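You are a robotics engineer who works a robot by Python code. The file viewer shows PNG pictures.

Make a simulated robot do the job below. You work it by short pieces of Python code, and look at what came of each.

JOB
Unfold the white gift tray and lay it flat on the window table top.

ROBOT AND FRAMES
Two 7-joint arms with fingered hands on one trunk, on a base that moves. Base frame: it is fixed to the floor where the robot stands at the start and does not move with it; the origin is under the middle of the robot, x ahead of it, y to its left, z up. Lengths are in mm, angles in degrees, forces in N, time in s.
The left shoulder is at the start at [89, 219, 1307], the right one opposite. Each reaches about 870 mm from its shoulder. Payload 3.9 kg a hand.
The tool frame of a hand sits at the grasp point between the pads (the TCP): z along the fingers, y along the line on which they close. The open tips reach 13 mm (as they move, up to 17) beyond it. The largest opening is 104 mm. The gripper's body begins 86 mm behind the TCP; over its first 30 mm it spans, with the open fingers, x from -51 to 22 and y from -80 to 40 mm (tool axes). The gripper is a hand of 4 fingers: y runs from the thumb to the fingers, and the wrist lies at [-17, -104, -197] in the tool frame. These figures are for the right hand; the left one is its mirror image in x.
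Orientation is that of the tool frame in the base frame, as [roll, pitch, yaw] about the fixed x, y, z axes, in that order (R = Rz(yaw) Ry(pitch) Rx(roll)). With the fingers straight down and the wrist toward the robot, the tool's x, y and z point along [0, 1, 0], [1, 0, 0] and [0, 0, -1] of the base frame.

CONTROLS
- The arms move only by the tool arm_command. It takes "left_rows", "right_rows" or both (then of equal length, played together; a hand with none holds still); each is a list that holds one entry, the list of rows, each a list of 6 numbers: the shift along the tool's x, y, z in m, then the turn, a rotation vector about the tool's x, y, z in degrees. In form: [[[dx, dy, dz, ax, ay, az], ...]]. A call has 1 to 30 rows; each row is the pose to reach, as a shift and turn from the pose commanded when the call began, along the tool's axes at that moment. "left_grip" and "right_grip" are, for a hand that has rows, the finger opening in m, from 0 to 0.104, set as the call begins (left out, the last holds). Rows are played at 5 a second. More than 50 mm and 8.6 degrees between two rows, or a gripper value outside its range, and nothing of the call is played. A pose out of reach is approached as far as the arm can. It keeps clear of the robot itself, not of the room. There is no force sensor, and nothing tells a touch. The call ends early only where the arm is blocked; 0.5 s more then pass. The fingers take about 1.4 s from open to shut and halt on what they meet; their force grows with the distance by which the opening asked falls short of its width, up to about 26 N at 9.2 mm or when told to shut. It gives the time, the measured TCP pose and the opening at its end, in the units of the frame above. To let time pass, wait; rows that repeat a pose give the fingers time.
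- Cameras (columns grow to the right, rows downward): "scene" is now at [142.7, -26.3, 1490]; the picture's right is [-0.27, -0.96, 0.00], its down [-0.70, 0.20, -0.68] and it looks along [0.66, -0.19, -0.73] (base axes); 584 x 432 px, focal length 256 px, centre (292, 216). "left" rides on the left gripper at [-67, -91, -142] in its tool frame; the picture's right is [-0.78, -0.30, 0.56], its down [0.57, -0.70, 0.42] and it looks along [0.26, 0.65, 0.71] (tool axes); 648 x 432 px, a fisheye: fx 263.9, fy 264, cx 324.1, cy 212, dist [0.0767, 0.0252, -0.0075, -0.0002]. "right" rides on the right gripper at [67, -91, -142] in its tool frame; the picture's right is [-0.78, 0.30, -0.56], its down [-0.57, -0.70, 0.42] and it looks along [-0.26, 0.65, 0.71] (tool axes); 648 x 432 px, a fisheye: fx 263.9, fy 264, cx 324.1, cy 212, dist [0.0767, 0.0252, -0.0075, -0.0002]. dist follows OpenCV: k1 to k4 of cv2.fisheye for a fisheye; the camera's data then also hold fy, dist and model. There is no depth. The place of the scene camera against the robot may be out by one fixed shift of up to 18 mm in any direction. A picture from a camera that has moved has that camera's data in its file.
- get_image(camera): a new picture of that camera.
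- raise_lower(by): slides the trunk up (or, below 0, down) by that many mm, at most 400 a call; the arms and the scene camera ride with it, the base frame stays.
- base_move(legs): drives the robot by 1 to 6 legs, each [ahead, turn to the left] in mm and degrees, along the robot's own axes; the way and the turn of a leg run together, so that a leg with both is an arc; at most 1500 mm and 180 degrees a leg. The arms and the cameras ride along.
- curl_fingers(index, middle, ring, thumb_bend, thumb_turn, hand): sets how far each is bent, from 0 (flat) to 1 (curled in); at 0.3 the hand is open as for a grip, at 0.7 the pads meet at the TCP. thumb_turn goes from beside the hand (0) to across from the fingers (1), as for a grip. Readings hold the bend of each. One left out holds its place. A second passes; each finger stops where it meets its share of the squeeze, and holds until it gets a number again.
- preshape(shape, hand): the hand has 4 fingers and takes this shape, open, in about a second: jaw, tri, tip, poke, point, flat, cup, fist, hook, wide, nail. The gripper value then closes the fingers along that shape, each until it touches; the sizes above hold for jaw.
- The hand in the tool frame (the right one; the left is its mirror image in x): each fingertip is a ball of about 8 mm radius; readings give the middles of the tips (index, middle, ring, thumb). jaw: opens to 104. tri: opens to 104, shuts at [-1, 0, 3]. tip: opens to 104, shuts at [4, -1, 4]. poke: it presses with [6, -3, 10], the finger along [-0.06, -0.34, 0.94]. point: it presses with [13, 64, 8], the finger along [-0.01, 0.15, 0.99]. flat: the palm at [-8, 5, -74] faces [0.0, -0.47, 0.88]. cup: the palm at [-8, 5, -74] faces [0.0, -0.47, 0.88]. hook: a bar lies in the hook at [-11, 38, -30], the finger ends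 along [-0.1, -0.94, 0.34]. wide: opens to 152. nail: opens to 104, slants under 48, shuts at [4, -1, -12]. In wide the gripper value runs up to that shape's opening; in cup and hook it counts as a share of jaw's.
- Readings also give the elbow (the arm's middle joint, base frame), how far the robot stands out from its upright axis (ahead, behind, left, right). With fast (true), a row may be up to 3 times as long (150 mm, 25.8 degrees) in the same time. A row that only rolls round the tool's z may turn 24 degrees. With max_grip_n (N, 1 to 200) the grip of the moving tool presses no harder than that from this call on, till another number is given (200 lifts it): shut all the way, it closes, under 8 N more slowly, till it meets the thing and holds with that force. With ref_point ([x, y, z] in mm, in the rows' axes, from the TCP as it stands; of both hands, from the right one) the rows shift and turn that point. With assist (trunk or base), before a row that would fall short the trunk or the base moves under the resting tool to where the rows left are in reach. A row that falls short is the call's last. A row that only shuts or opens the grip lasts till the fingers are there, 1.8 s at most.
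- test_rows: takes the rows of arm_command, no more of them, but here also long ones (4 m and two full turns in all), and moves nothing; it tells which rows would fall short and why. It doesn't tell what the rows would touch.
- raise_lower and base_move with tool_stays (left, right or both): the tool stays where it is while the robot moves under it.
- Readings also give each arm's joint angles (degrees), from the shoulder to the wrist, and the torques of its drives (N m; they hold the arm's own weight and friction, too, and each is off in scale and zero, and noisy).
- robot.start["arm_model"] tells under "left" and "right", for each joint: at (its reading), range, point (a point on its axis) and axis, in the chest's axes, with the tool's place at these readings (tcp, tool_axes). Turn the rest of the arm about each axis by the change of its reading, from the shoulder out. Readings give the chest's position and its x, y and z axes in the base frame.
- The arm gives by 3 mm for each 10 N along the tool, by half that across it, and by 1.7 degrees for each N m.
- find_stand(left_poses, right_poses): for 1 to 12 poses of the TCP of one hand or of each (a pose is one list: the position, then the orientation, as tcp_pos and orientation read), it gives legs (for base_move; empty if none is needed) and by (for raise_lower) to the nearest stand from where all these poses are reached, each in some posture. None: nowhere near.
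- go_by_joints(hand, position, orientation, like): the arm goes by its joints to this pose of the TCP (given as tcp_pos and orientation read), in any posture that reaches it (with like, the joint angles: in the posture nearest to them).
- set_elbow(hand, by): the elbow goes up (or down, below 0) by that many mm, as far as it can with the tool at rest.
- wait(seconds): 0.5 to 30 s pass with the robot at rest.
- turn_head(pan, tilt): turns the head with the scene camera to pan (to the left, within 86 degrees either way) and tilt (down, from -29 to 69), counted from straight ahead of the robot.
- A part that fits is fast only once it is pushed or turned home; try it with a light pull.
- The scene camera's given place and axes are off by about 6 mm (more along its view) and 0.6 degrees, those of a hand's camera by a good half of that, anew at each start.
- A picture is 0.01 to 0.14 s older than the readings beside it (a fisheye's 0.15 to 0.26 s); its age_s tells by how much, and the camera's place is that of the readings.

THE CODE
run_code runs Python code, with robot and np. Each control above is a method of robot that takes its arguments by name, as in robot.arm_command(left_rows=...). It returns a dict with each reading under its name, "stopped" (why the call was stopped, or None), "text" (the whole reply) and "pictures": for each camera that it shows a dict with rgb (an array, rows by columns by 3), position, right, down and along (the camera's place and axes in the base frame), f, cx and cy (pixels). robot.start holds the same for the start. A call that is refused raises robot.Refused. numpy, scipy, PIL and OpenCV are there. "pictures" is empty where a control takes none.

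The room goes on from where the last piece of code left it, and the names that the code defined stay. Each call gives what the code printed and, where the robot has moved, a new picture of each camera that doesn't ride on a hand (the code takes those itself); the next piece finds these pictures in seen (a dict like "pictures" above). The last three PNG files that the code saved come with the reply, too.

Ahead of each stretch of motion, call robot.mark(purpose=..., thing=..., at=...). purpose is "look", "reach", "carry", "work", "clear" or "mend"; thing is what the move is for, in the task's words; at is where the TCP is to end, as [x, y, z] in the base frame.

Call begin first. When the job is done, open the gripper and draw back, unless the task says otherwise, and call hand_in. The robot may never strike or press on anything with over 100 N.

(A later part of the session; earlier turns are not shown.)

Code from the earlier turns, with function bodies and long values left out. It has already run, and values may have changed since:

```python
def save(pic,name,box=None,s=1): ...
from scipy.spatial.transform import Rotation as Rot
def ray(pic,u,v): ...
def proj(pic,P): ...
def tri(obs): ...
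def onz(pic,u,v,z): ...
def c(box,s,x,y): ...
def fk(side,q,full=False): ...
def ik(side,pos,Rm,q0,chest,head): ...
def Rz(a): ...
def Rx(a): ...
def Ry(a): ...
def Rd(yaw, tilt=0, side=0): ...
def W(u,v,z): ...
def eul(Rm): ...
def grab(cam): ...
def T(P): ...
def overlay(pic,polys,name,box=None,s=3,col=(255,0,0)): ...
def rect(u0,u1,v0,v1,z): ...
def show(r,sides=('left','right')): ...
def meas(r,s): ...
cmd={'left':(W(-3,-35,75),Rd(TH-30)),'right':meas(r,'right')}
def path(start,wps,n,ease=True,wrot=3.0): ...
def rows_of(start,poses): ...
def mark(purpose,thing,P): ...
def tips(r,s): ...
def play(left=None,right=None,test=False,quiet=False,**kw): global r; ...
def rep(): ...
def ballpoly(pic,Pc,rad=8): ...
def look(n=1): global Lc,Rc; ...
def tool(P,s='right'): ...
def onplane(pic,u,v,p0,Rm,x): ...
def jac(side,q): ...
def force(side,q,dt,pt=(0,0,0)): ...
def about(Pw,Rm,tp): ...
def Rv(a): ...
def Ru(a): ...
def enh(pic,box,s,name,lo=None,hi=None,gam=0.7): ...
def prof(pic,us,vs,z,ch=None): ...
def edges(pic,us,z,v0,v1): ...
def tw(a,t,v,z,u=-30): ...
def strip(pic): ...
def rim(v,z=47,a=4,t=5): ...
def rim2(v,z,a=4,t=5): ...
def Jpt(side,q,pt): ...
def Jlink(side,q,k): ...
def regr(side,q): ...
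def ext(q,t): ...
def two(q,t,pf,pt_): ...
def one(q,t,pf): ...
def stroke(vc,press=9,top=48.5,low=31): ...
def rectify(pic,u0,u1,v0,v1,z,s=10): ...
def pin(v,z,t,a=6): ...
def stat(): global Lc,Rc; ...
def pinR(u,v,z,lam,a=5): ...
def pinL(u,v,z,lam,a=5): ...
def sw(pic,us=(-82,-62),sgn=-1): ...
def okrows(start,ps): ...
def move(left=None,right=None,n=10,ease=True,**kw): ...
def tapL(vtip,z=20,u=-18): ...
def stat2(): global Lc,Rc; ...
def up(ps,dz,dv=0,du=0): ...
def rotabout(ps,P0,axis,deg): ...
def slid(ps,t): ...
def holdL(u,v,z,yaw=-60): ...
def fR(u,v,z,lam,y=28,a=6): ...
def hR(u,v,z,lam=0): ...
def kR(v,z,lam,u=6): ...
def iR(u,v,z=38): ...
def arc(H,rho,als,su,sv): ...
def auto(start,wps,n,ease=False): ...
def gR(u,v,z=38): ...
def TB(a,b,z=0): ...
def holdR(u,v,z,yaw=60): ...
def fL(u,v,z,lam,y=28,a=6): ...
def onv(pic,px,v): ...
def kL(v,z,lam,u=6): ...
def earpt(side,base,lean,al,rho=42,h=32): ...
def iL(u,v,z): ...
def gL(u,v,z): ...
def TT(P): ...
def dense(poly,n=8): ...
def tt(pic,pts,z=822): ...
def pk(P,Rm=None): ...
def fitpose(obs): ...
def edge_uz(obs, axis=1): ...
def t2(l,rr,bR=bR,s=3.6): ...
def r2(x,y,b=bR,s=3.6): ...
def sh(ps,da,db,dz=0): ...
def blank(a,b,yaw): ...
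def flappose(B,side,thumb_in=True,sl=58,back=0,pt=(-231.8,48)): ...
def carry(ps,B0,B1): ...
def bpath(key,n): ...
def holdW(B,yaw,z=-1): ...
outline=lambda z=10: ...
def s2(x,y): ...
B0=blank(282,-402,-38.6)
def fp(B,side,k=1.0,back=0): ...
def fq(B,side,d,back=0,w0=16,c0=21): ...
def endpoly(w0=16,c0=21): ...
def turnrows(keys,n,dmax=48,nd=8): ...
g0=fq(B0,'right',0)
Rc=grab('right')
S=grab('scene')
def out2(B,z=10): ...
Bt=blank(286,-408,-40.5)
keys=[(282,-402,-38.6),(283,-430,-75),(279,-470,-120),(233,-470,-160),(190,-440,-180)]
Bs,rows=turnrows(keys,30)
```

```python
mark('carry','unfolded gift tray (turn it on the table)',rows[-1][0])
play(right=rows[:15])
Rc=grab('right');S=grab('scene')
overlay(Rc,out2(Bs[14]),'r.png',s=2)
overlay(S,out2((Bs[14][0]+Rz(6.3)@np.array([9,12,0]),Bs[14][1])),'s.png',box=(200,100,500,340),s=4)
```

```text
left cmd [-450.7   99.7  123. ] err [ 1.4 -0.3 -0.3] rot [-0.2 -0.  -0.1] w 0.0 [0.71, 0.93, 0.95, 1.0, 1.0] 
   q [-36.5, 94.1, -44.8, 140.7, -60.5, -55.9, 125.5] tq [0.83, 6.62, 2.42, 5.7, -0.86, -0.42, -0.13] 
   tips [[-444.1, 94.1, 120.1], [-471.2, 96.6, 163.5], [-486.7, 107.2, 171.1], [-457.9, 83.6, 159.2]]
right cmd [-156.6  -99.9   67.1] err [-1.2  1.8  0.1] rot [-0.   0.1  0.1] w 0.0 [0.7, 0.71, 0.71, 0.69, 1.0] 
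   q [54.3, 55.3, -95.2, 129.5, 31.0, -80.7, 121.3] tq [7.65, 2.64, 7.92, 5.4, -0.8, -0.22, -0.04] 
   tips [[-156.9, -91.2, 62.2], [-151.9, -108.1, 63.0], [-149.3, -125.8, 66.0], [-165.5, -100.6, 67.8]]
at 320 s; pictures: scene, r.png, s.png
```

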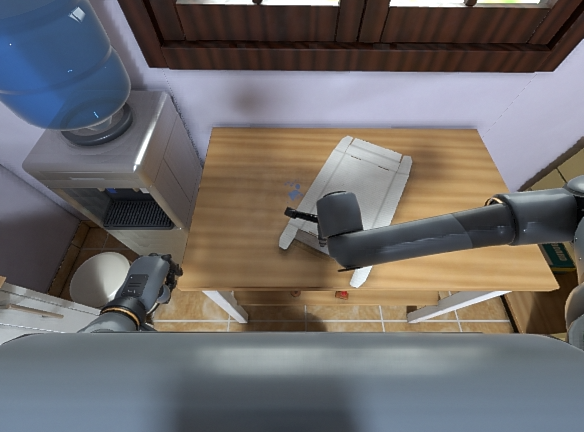

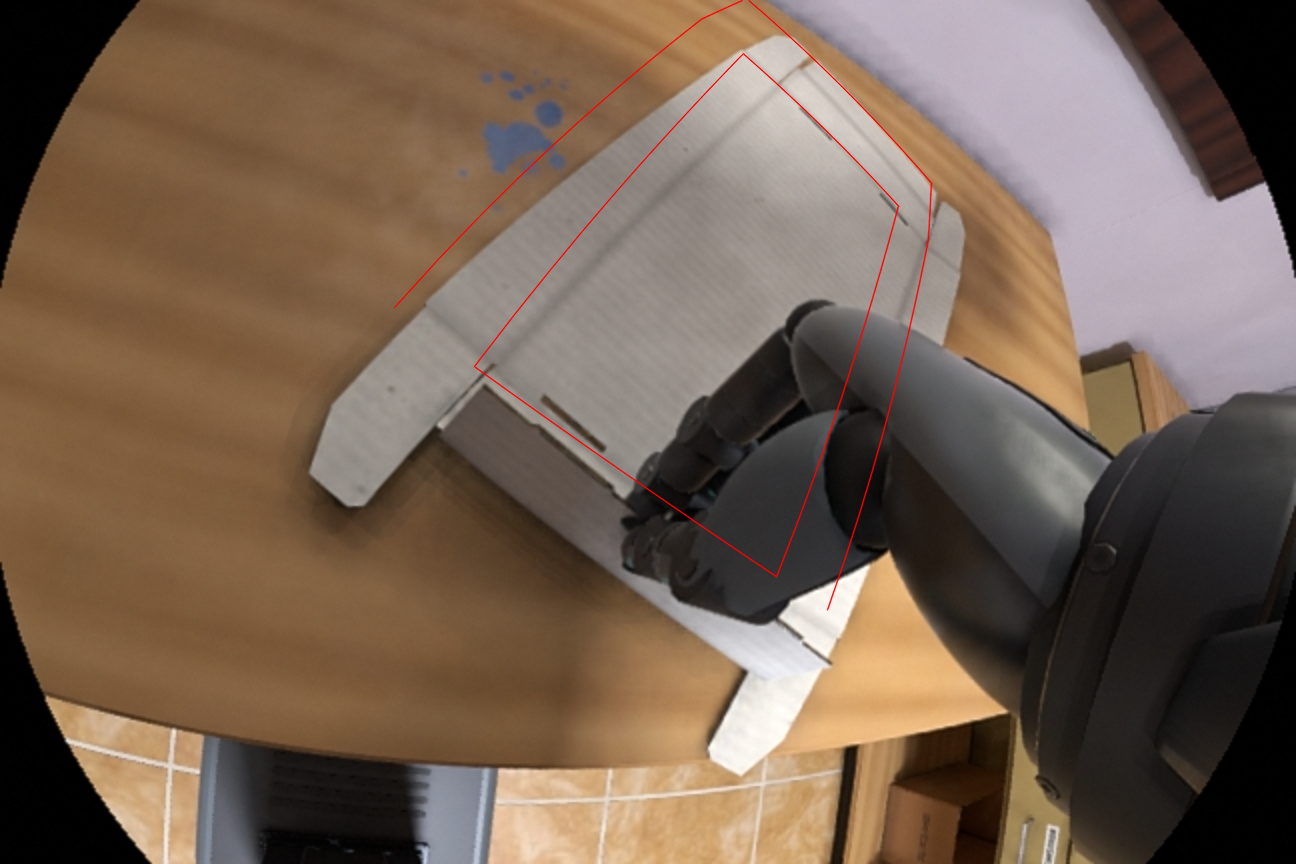

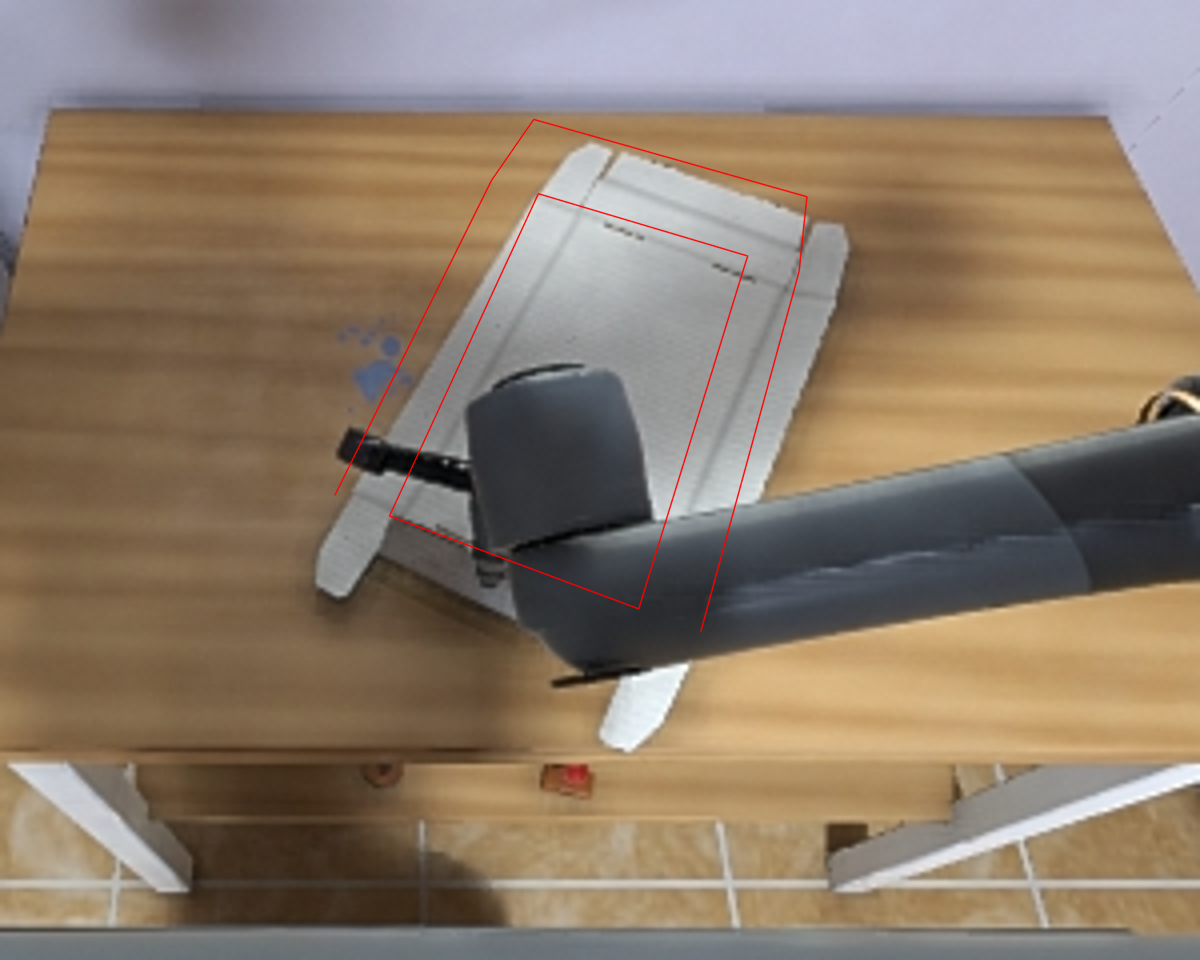

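```python
Bm=Bs[14];km=(*TT(Bm[0])[:2],Bm[1]-6.3);print(km)
keys2=[km,(279,-470,-122),(238,-462,-156),(200,-436,-175)]
Bs2=bpath(keys2,15);rows2=[fq(B,'right',48) for B in Bs2]
print(okrows(cmd['right'],rows2),TT(rows2[-1][0]))
mark('carry','unfolded gift tray (turn it on the table)',rows2[-1][0])
play(right=rows2)
Rc=grab('right');S=grab('scene');Lc=grab('left')
overlay(Rc,out2(Bs2[-1]),'r.png',s=2)
overlay(S,out2((Bs2[-1][0]+Rz(6.3)@np.array([9,12,0]),Bs2[-1][1])),'s.png',box=(200,100,500,340),s=4)
overlay(Lc,out2(Bs2[-1]),'l.png',s=2)
```

```text
(np.float64(280.1297678529705), np.float64(-468.02944812098724), np.float64(-112.82094435564282))
True [ 190.4 -234.3   67.1]
left cmd [-450.7   99.7  123. ] err [ 1.4 -0.5 -0.2] rot [-0.2 -0.  -0.1] w 0.0 [0.71, 0.93, 0.95, 1.0, 1.0] 
   q [-36.5, 94.2, -44.8, 140.8, -60.5, -56.0, 125.6] tq [0.8, 6.79, 2.3, 5.74, -0.84, -0.45, -0.17] 
   tips [[-444.1, 93.9, 120.2], [-471.2, 96.4, 163.6], [-486.7, 107.0, 171.2], [-457.9, 83.4, 159.3]]
right cmd [-176.2   73.9   67.1] err [0.6 1.2 0.2] rot [-0.1 -0.1 -0.1] w 0.0 [0.71, 0.71, 0.72, 0.69, 1.0] 
   q [56.4, 12.8, -75.9, 84.7, 51.9, -104.4, 166.0] tq [9.89, 0.13, 8.55, 5.75, -0.82, -0.39, 0.02] 
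   tips [[-169.0, 77.6, 62.4], [-181.7, 65.2, 63.1], [-196.1, 54.7, 66.7], [-181.3, 80.8, 67.8]]
at 323 s; pictures: scene, r.png, s.png, l.png
```

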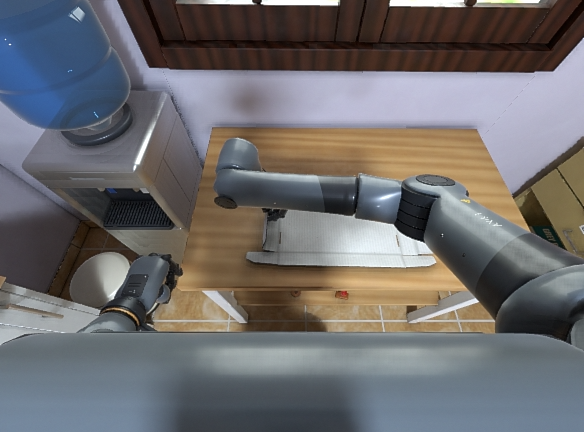

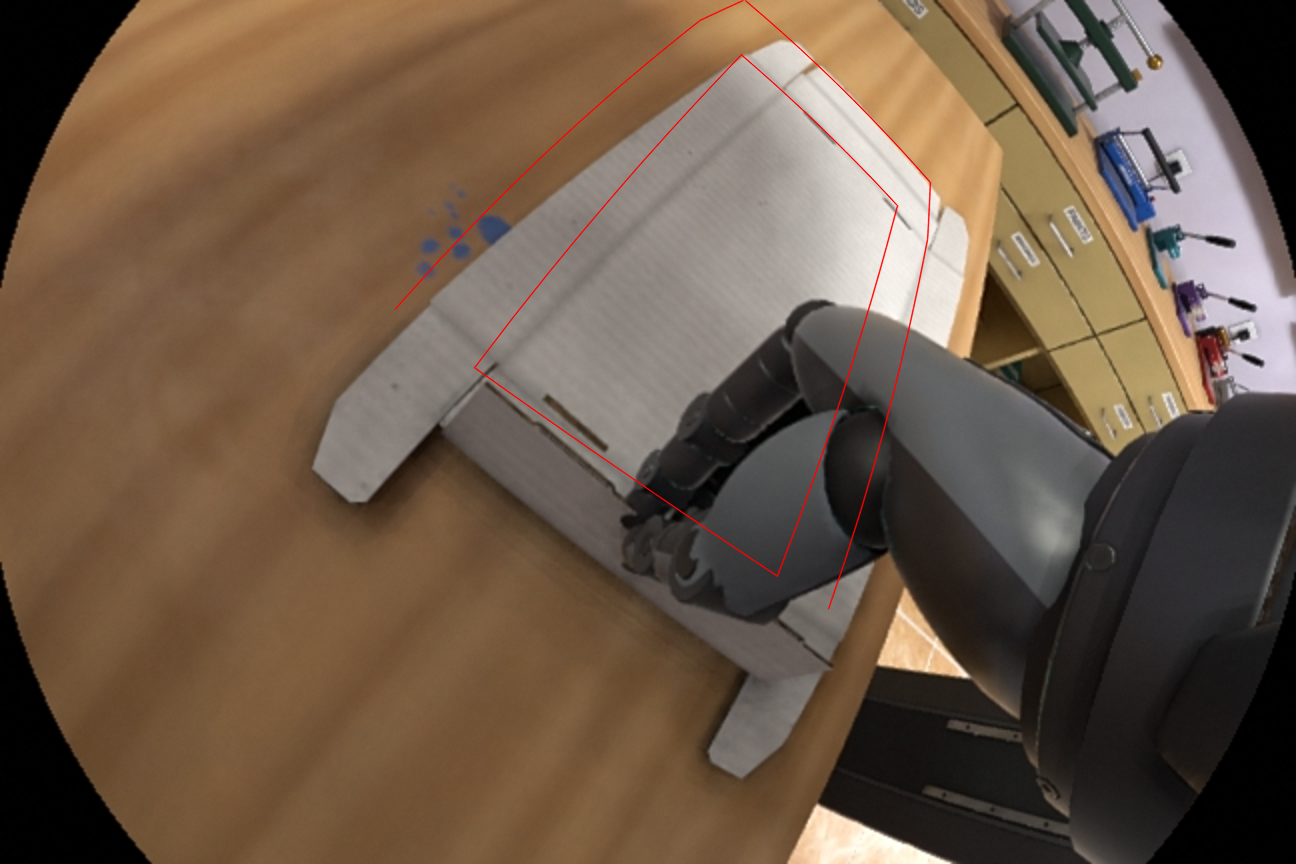

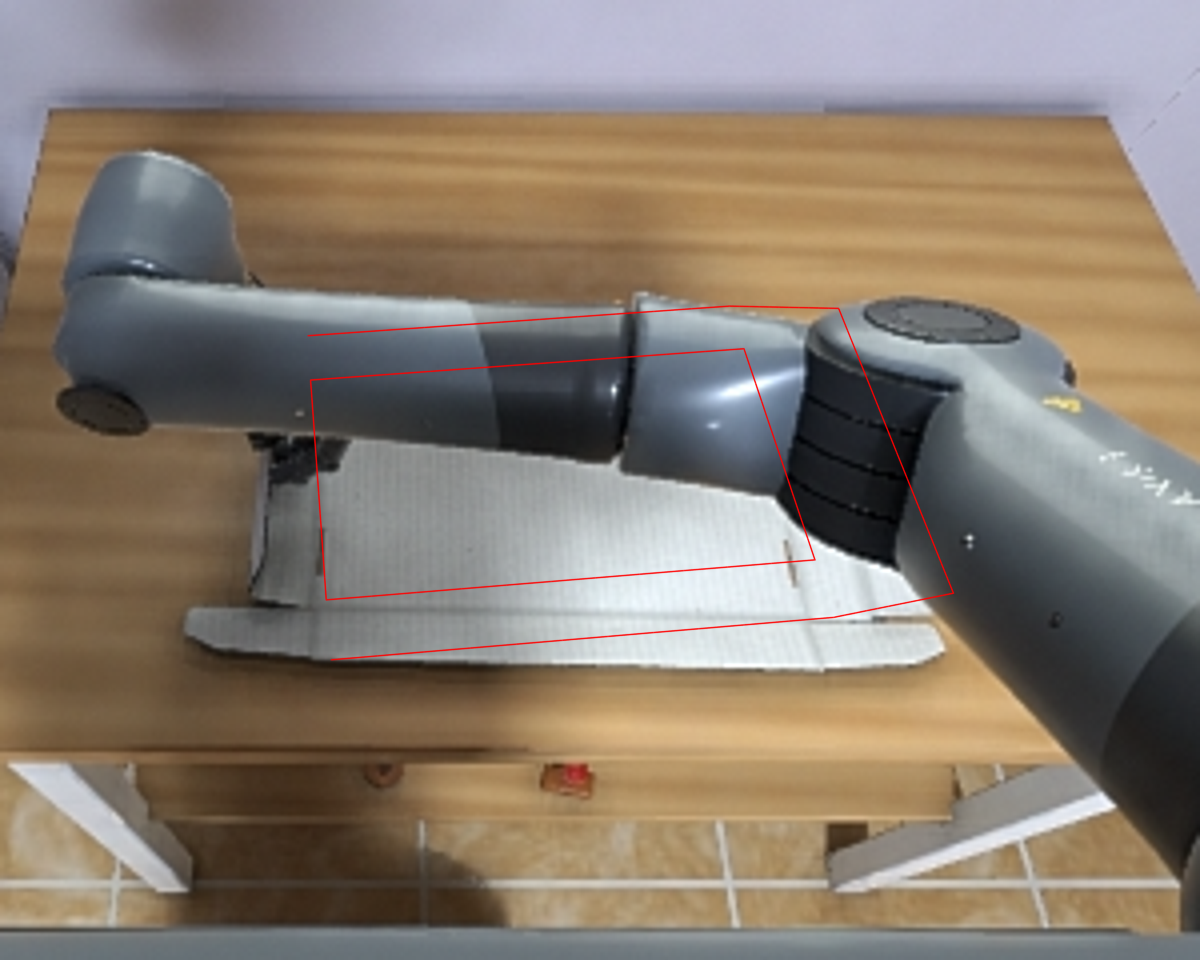

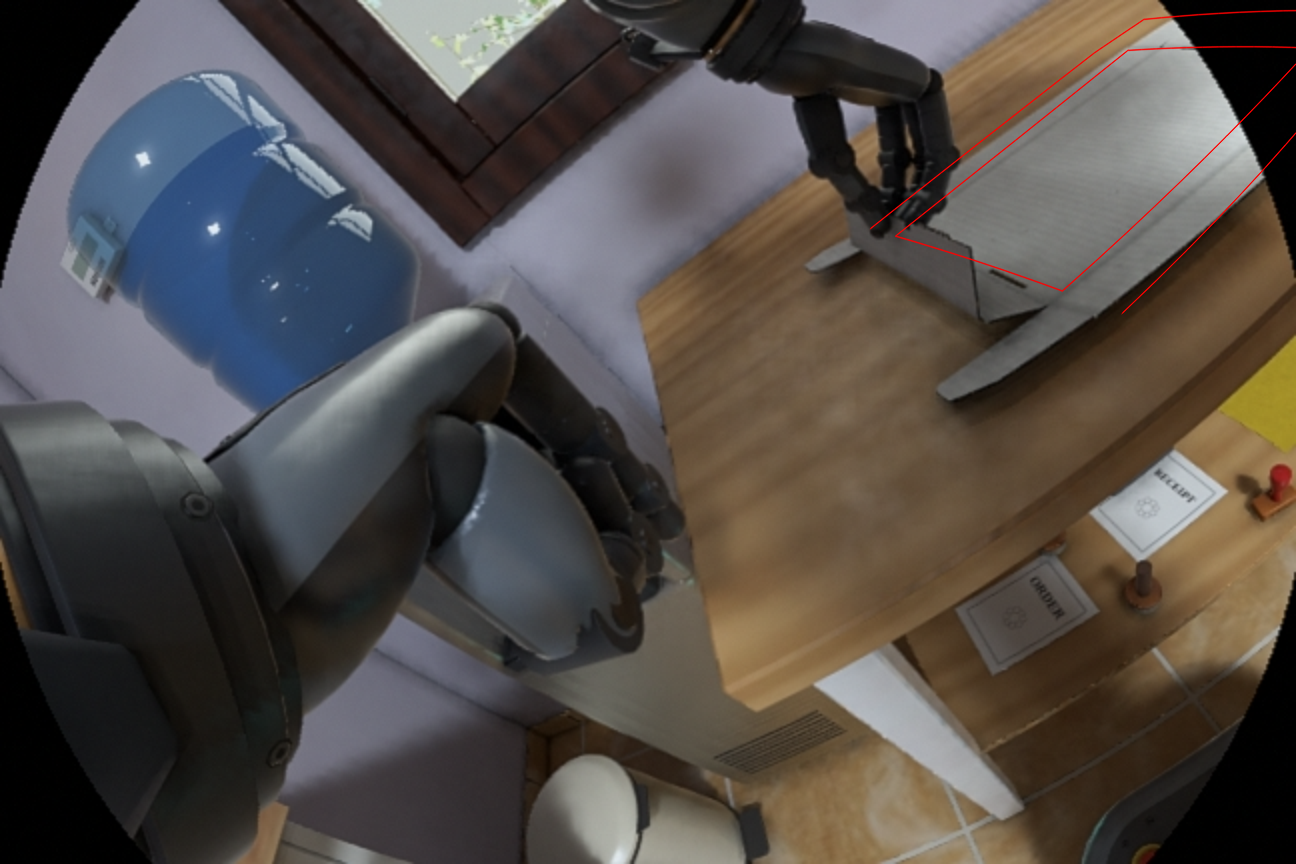

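```python
C,TH=fitpose([(Rc,546,398,67,166),(Rc,606,448,30.7,166),(Rc,806,112,67,-166),(Rc,834,142,30.7,-166),(Rc,886,200,-30.7,-166),(Rc,910,228,-67,-166),(Rc,495,366,91.3,170.3)])
overlay(Rc,outline(),'r.png',s=2)
overlay(S,[[p+Rz(6.3)@np.array([9,12,0]) for p in q] for q in outline()],'s.png',box=(200,100,500,340),s=4)
overlay(Lc,outline(),'l.png',box=(380,0,648,230),s=4)
B1=(C,TH)
h1=holdW(B1,63,-1)
c0=cmd['right']
Rmid=lambda f:Rot.from_rotvec(f*Rot.from_matrix(h1[1]@c0[1].T).as_rotvec()).as_matrix()@c0[1]
print(np.degrees(Rot.from_matrix(h1[1]@c0[1].T).as_rotvec()))
wps=[(c0[0]+np.array([0,0,0])+Rz(6.3)@np.array([0,-4,30]),Rmid(0.03)),(TB(185,-330,100),Rmid(0.45)),(h1[0]+np.array([0,0,40]),Rmid(0.96)),(h1[0]+np.array([0,0,14]),h1[1])]
rowsH=auto(c0,wps,20,ease=True);print(len(rowsH),okrows(c0,rowsH));play(right=rowsH,test=True)
```

```text
centre [ 173.1 -437.2] yaw -1.19 res 3.8
[  2.1 -22.7 139.8]
27 True
every row is in reach
right fingertips at the last pose, as now bent (base frame): [[736.0, -317.0, 822.0], [752.0, -325.0, 822.0], [767.0, -336.0, 824.0], [737.0, -331.0, 823.0]]
at 323 s; pictures: scene, r.png, s.png, l.png
```

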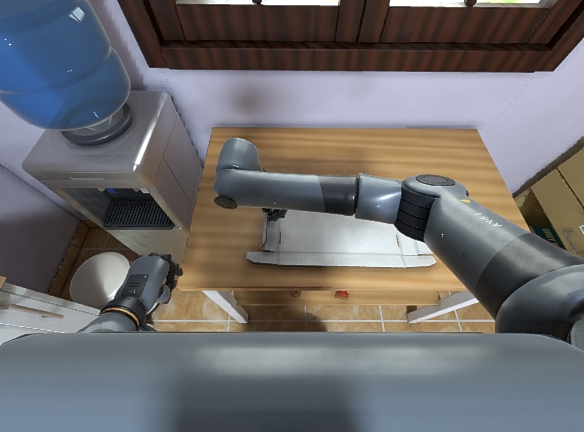

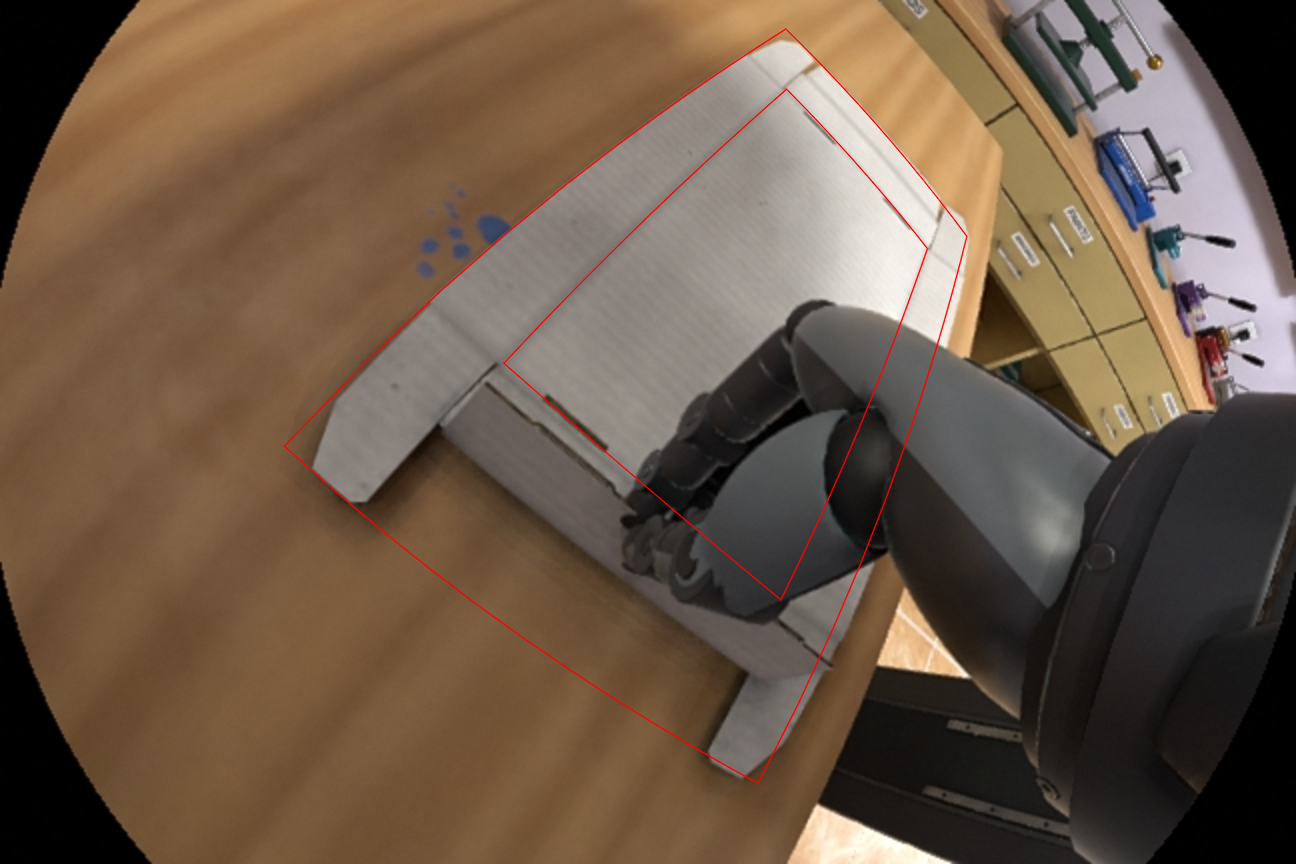

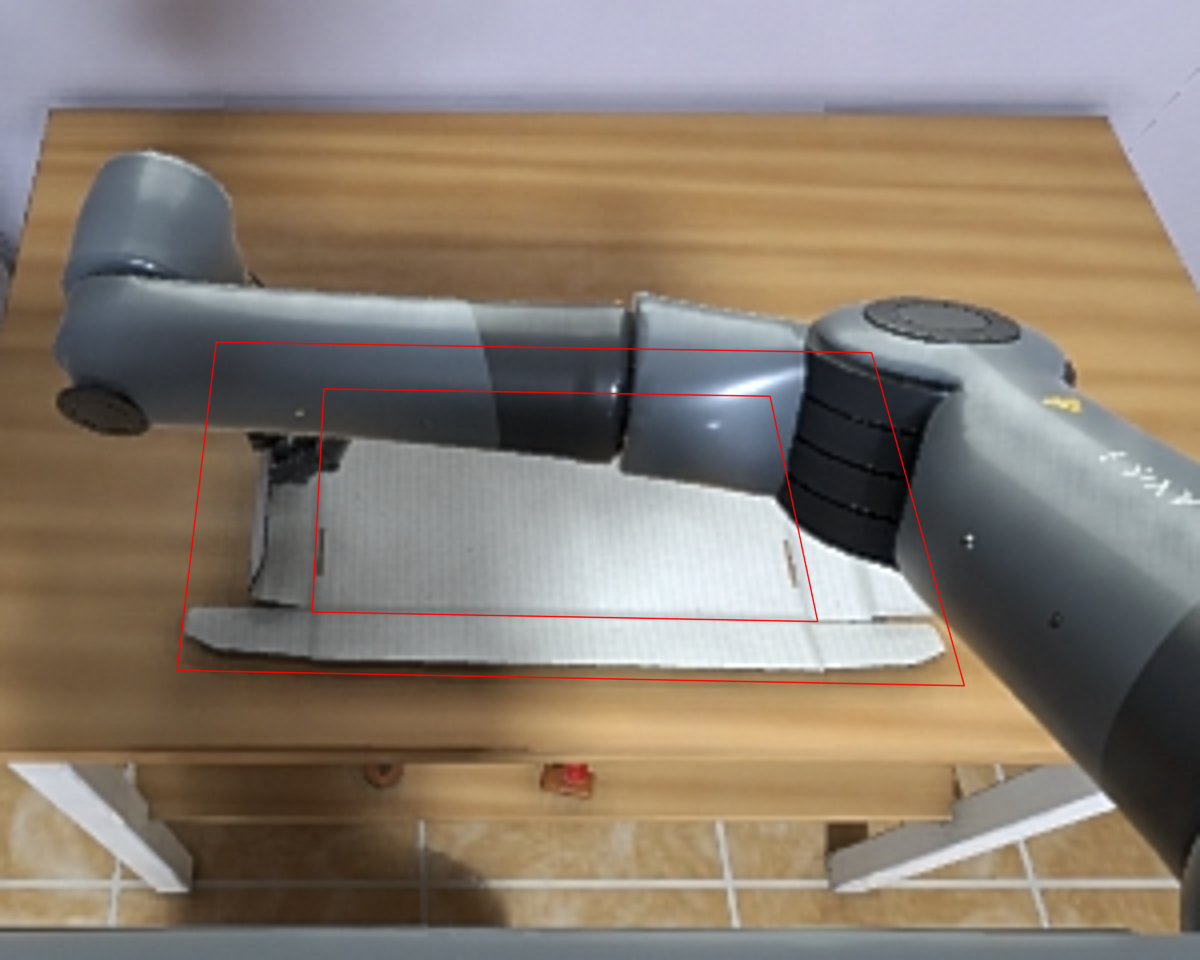

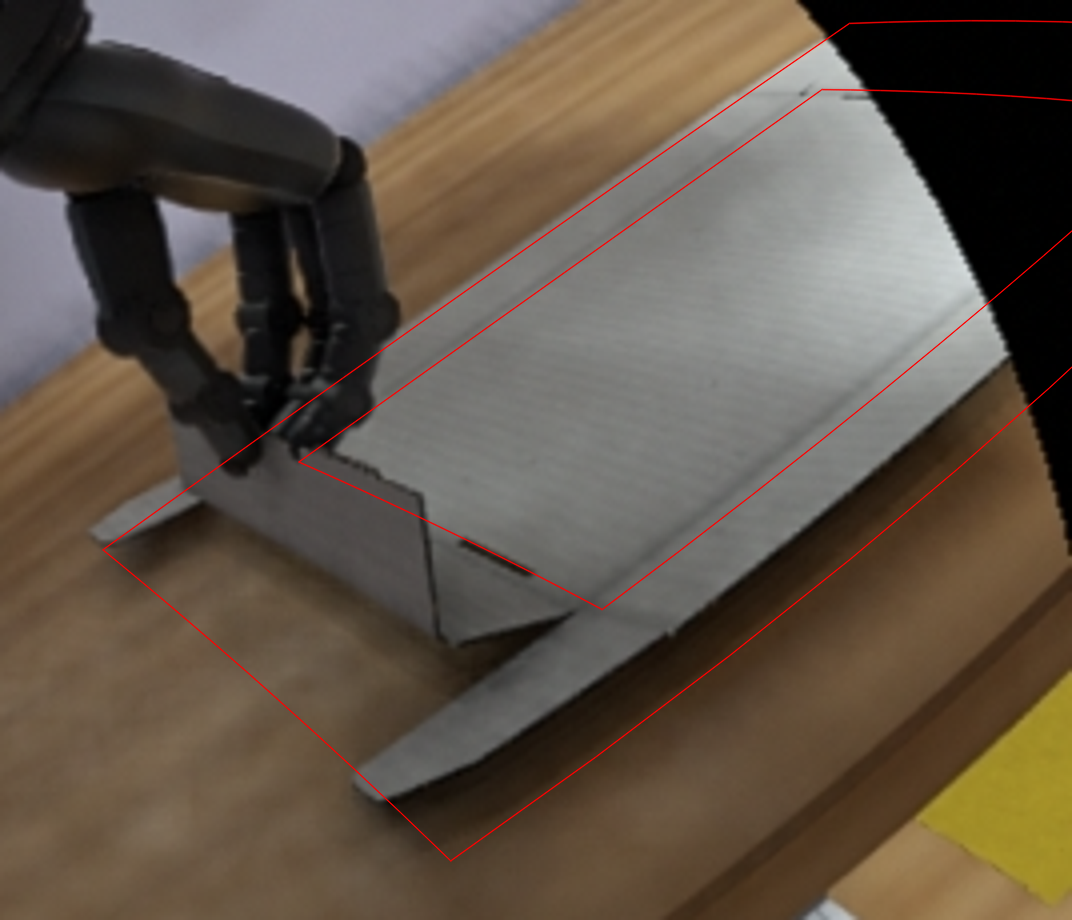

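```python
mark('reach','floor of the unfolded gift tray',h1[0])
play(right=rowsH,right_grip=0.152)
Rc=grab('right');S=grab('scene');Lc=grab('left')
overlay(Rc,outline(),'r.png',s=2)
overlay(S,[[p+Rz(6.3)@np.array([9,12,0]) for p in q] for q in outline()],'s.png',box=(200,100,500,340),s=4)
```

```text
left cmd [-189.3  390.4  123. ] err [ 0.9 -1.5 -0.1] rot [-0.2  0.1 -0.1] w 0.0 [0.71, 0.93, 0.95, 1.0, 1.0] 
   q [-36.7, 94.9, -44.5, 141.2, -60.3, -56.2, 125.8] tq [0.89, 6.26, 2.28, 5.69, -0.85, -0.46, -0.18] 
   tips [[-187.5, 381.6, 120.3], [-207.5, 400.0, 163.7], [-213.4, 417.9, 171.3], [-204.8, 381.7, 159.4]]
right cmd [ 0.  0. 13.] err [-0.1 -1.2  0.5] rot [-0.1 -0.1 -0.1] w 151.8 [0.14, 0.16, 0.12, 0.0, 0.96] 
   q [62.6, 66.2, -112.8, 104.9, 16.7, -2.3, 56.5] tq [8.99, 5.45, 7.89, 2.76, -0.26, 0.4, 0.03] 
   tips [[32.0, 75.6, 30.1], [55.2, 62.8, 27.2], [76.2, 48.9, 29.4], [-44.2, -73.4, 26.1]]
at 329 s; pictures: scene, r.png, s.png
```

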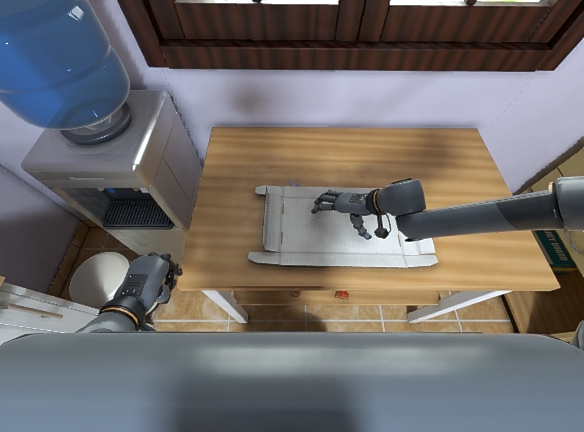

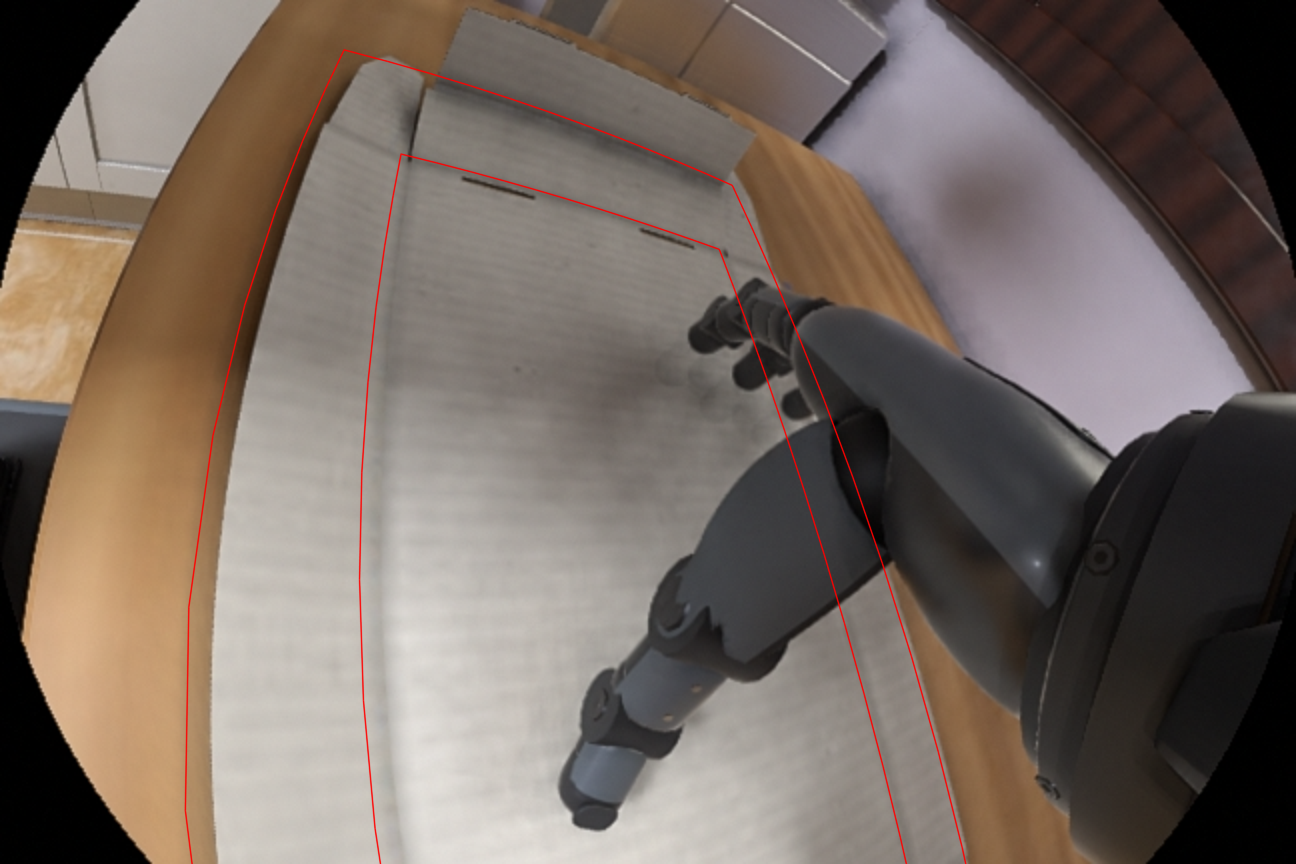

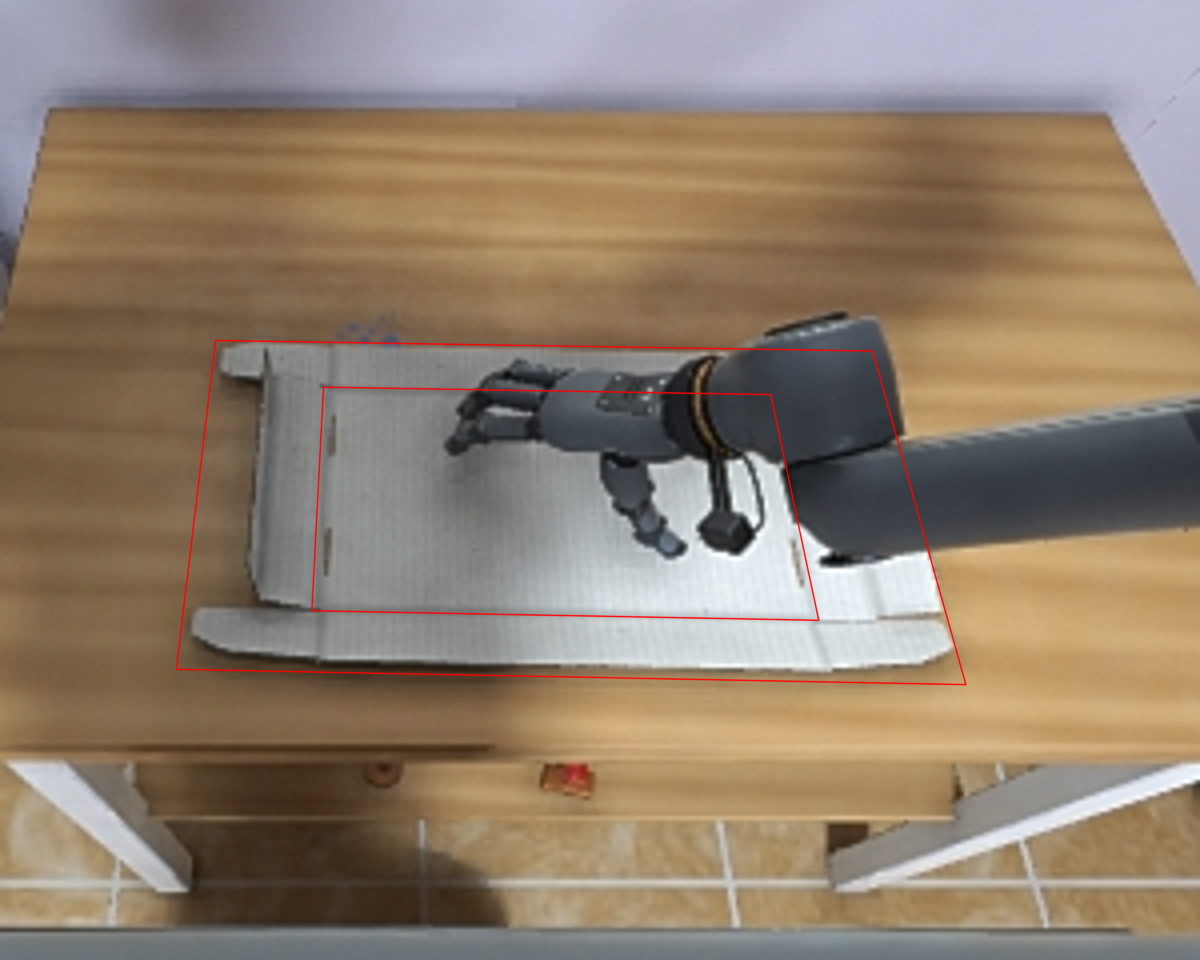

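```python
C,TH=fitpose([(Rc,463,179,-67,166),(Rc,534,198,-30.7,166),(Rc,641,230,30.7,166),(Rc,694,247,67,166),(Rc,410,160,-91.3,170.3),(Rc,400,800,-91.3,-75)][:5])
C,TH=blank(175,-441,-1.2)
h1=sh(holdW((C,TH),63,-1),0,-10)
h2=sh(h1,-89,272)
mark('carry','unfolded gift tray (slide to the table corner)',h2[0])
ra=path(cmd['right'],[h1],4);rb=path(h1,[h2],13)
play(right=ra+rb)
Rc=grab('right');S=grab('scene');Lc=grab('left')
C,TH=blank(86,-169,-1.2)
overlay(Rc,outline(),'r.png',s=2)
overlay(S,[[p+Rz(6.3)@np.array([9,12,0]) for p in q] for q in outline()],'s.png',box=(100,130,400,340),s=4)
overlay(Lc,outline(),'l.png',s=2)
```

```text
centre [ 178.7 -439.5] yaw -0.89 res 0.9
left cmd [-191.3  394.2  123. ] err [-0.5 -0.6 -0.4] rot [-0.1  0.1  0.5] w 0.0 [0.71, 0.93, 0.95, 1.0, 1.0] 
   q [-36.6, 93.7, -44.9, 140.8, -60.4, -56.4, 125.2] tq [0.62, 6.78, 2.4, 5.72, -0.86, -0.47, -0.15] 
   tips [[-190.9, 386.2, 120.0], [-211.1, 404.3, 163.4], [-217.1, 422.1, 171.0], [-208.2, 386.0, 159.1]]
right cmd [-94.5 260.1  -1. ] err [-1.  -0.5  4.2] rot [ 0.  -0.4  0. ] w 152.1 [0.14, 0.16, 0.12, 0.0, 0.95] 
   q [52.9, 31.0, -101.3, 102.6, 11.1, -36.5, 65.7] tq [6.48, 0.07, 4.74, 4.78, -0.1, 0.33, -0.02] 
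   tips [[-63.6, 336.3, 20.0], [-40.4, 323.6, 17.3], [-19.3, 309.8, 19.5], [-140.5, 188.0, 17.1]]
at 333 s; pictures: scene, r.png, s.png, l.png
```

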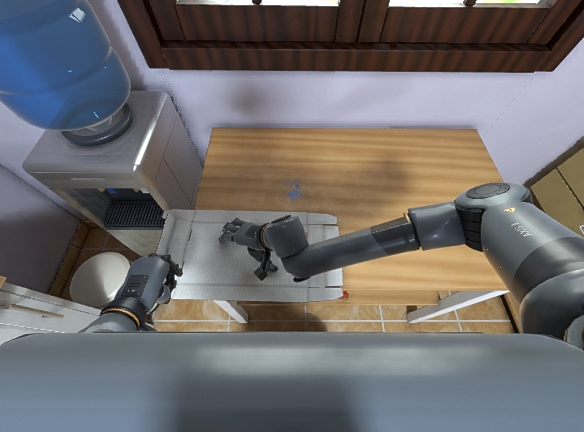

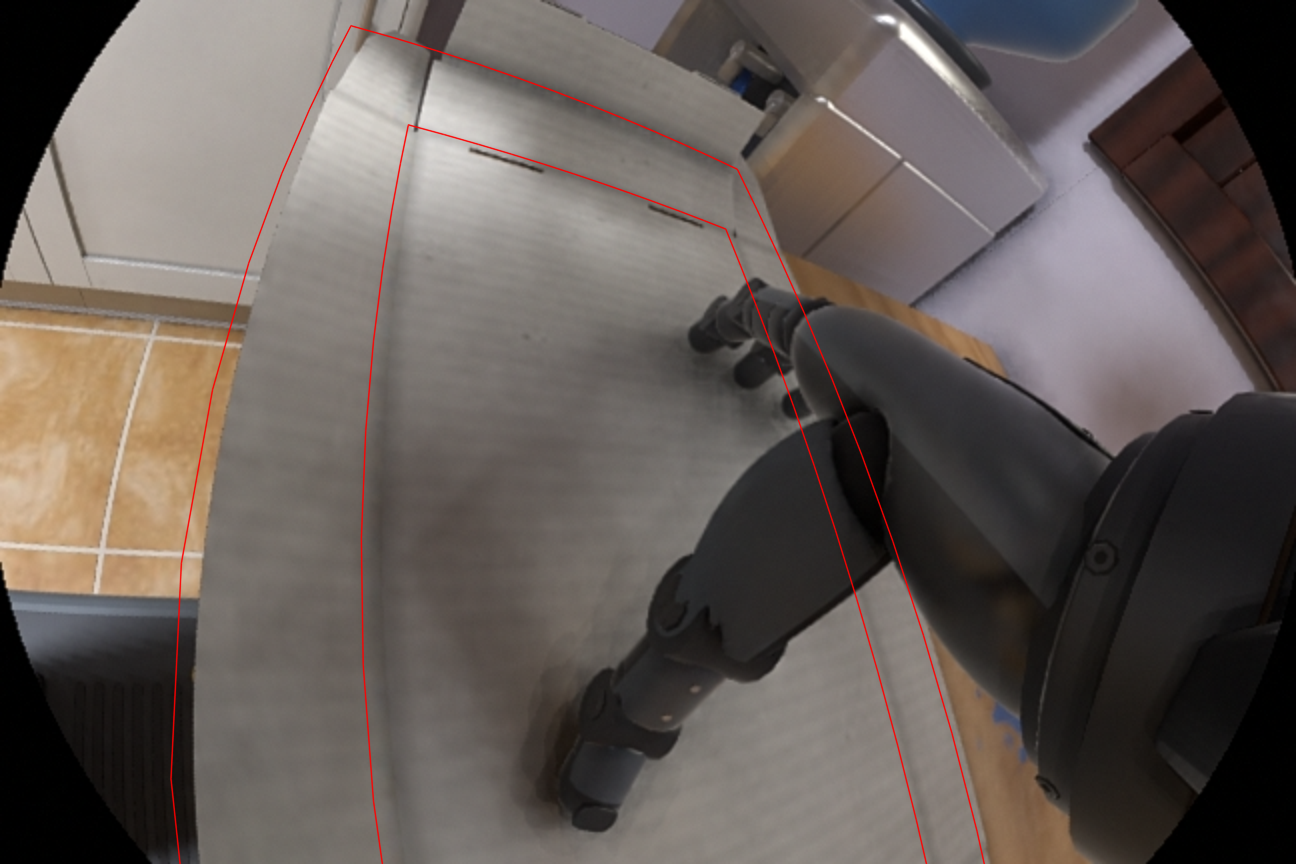

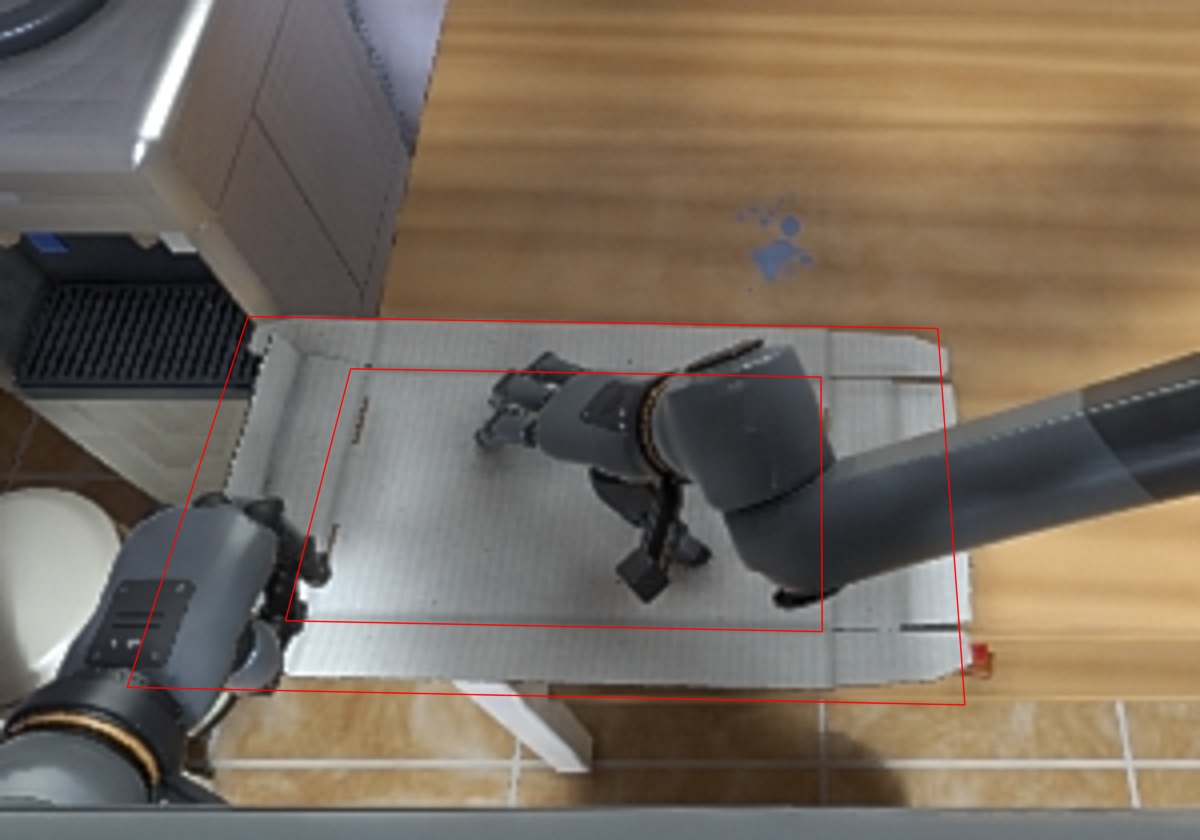

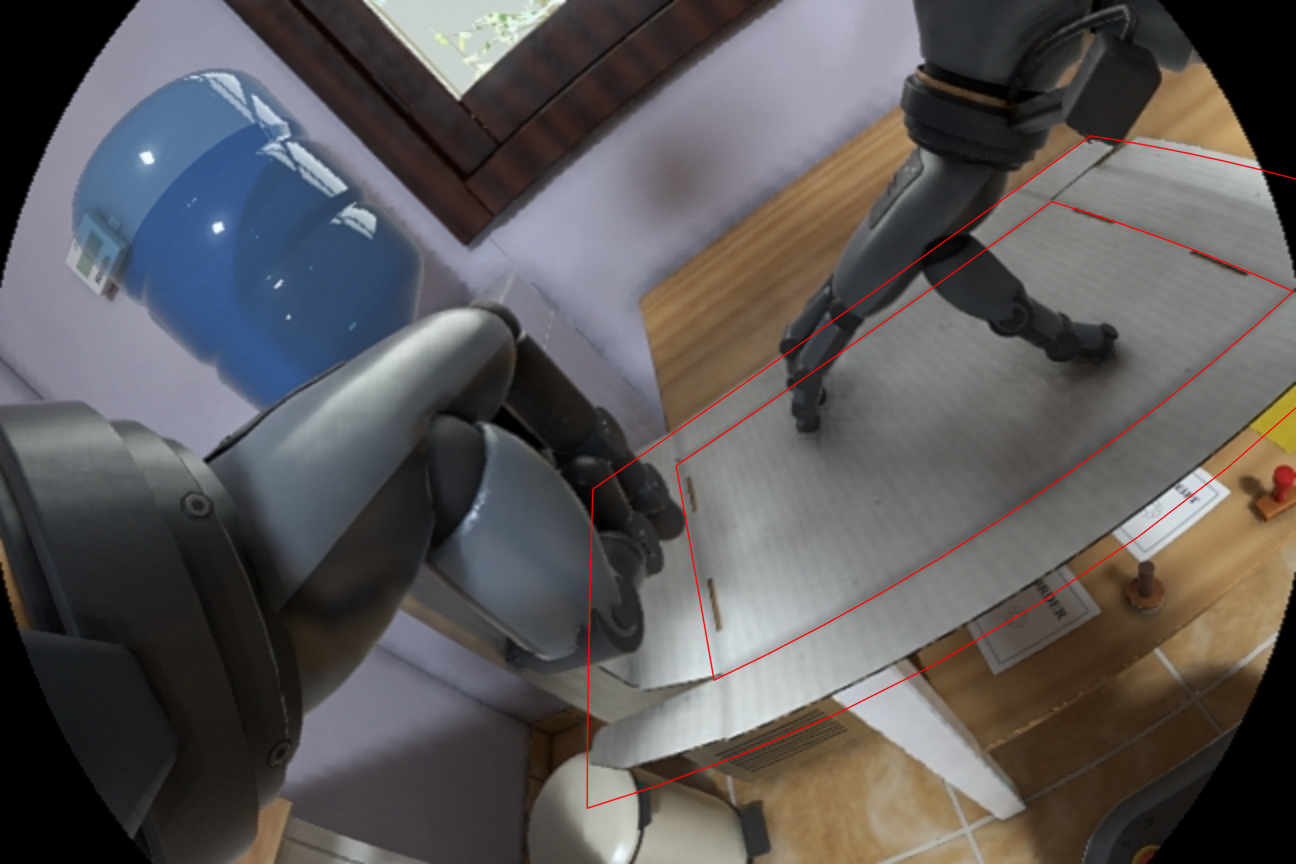

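```python
CL=fitpose([(Lc,687,478,67,166),(Lc,695,511,30.7,166),(Lc,710,579,-30.7,166),(Lc,720,630,-67,166),(Lc,1074,209,67,-166),(Lc,1113,222,30.7,-166),(Lc,1191,252,-30.7,-166),(Lc,1247,273,-67,-166)])
CR=fitpose([(Rc,470,149,-67,166),(Rc,543,171,-30.7,166),(Rc,649,207,30.7,166),(Rc,703,226,67,166)])
C,TH=CL
edges=[[TB(-1.5,-500,8.5),TB(-1.5,-1,8.5),TB(400,-1,8.5)]]
overlay(Lc,outline()+edges,'l.png',box=(270,60,648,420),s=3.4)
overlay(Rc,outline()+edges,'r.png',box=(80,0,440,300),s=3.4)
for v in (170,115,0,-170): print(v,TT(W(-91.3,v,0)))
print(TT(W(0,170.3,0)),TT(W(-91,170.3,0)),TT(W(91,170.3,0)))
```

```text
centre [  87.7 -172.8] yaw -1.39 res 1.2
centre [  91.2 -170.6] yaw -1.3 res 0.5
170 [ 0.6 -0.6  0. ]
115 [ -0.7 -55.6   0. ]
0 [  -3.5 -170.5    0. ]
-170 [  -7.7 -340.5    0. ]
[91.9 -2.5  0. ] [ 0.9 -0.3  0. ] [182.8  -4.7   0. ]
at 333 s; pictures: l.png, r.png
```

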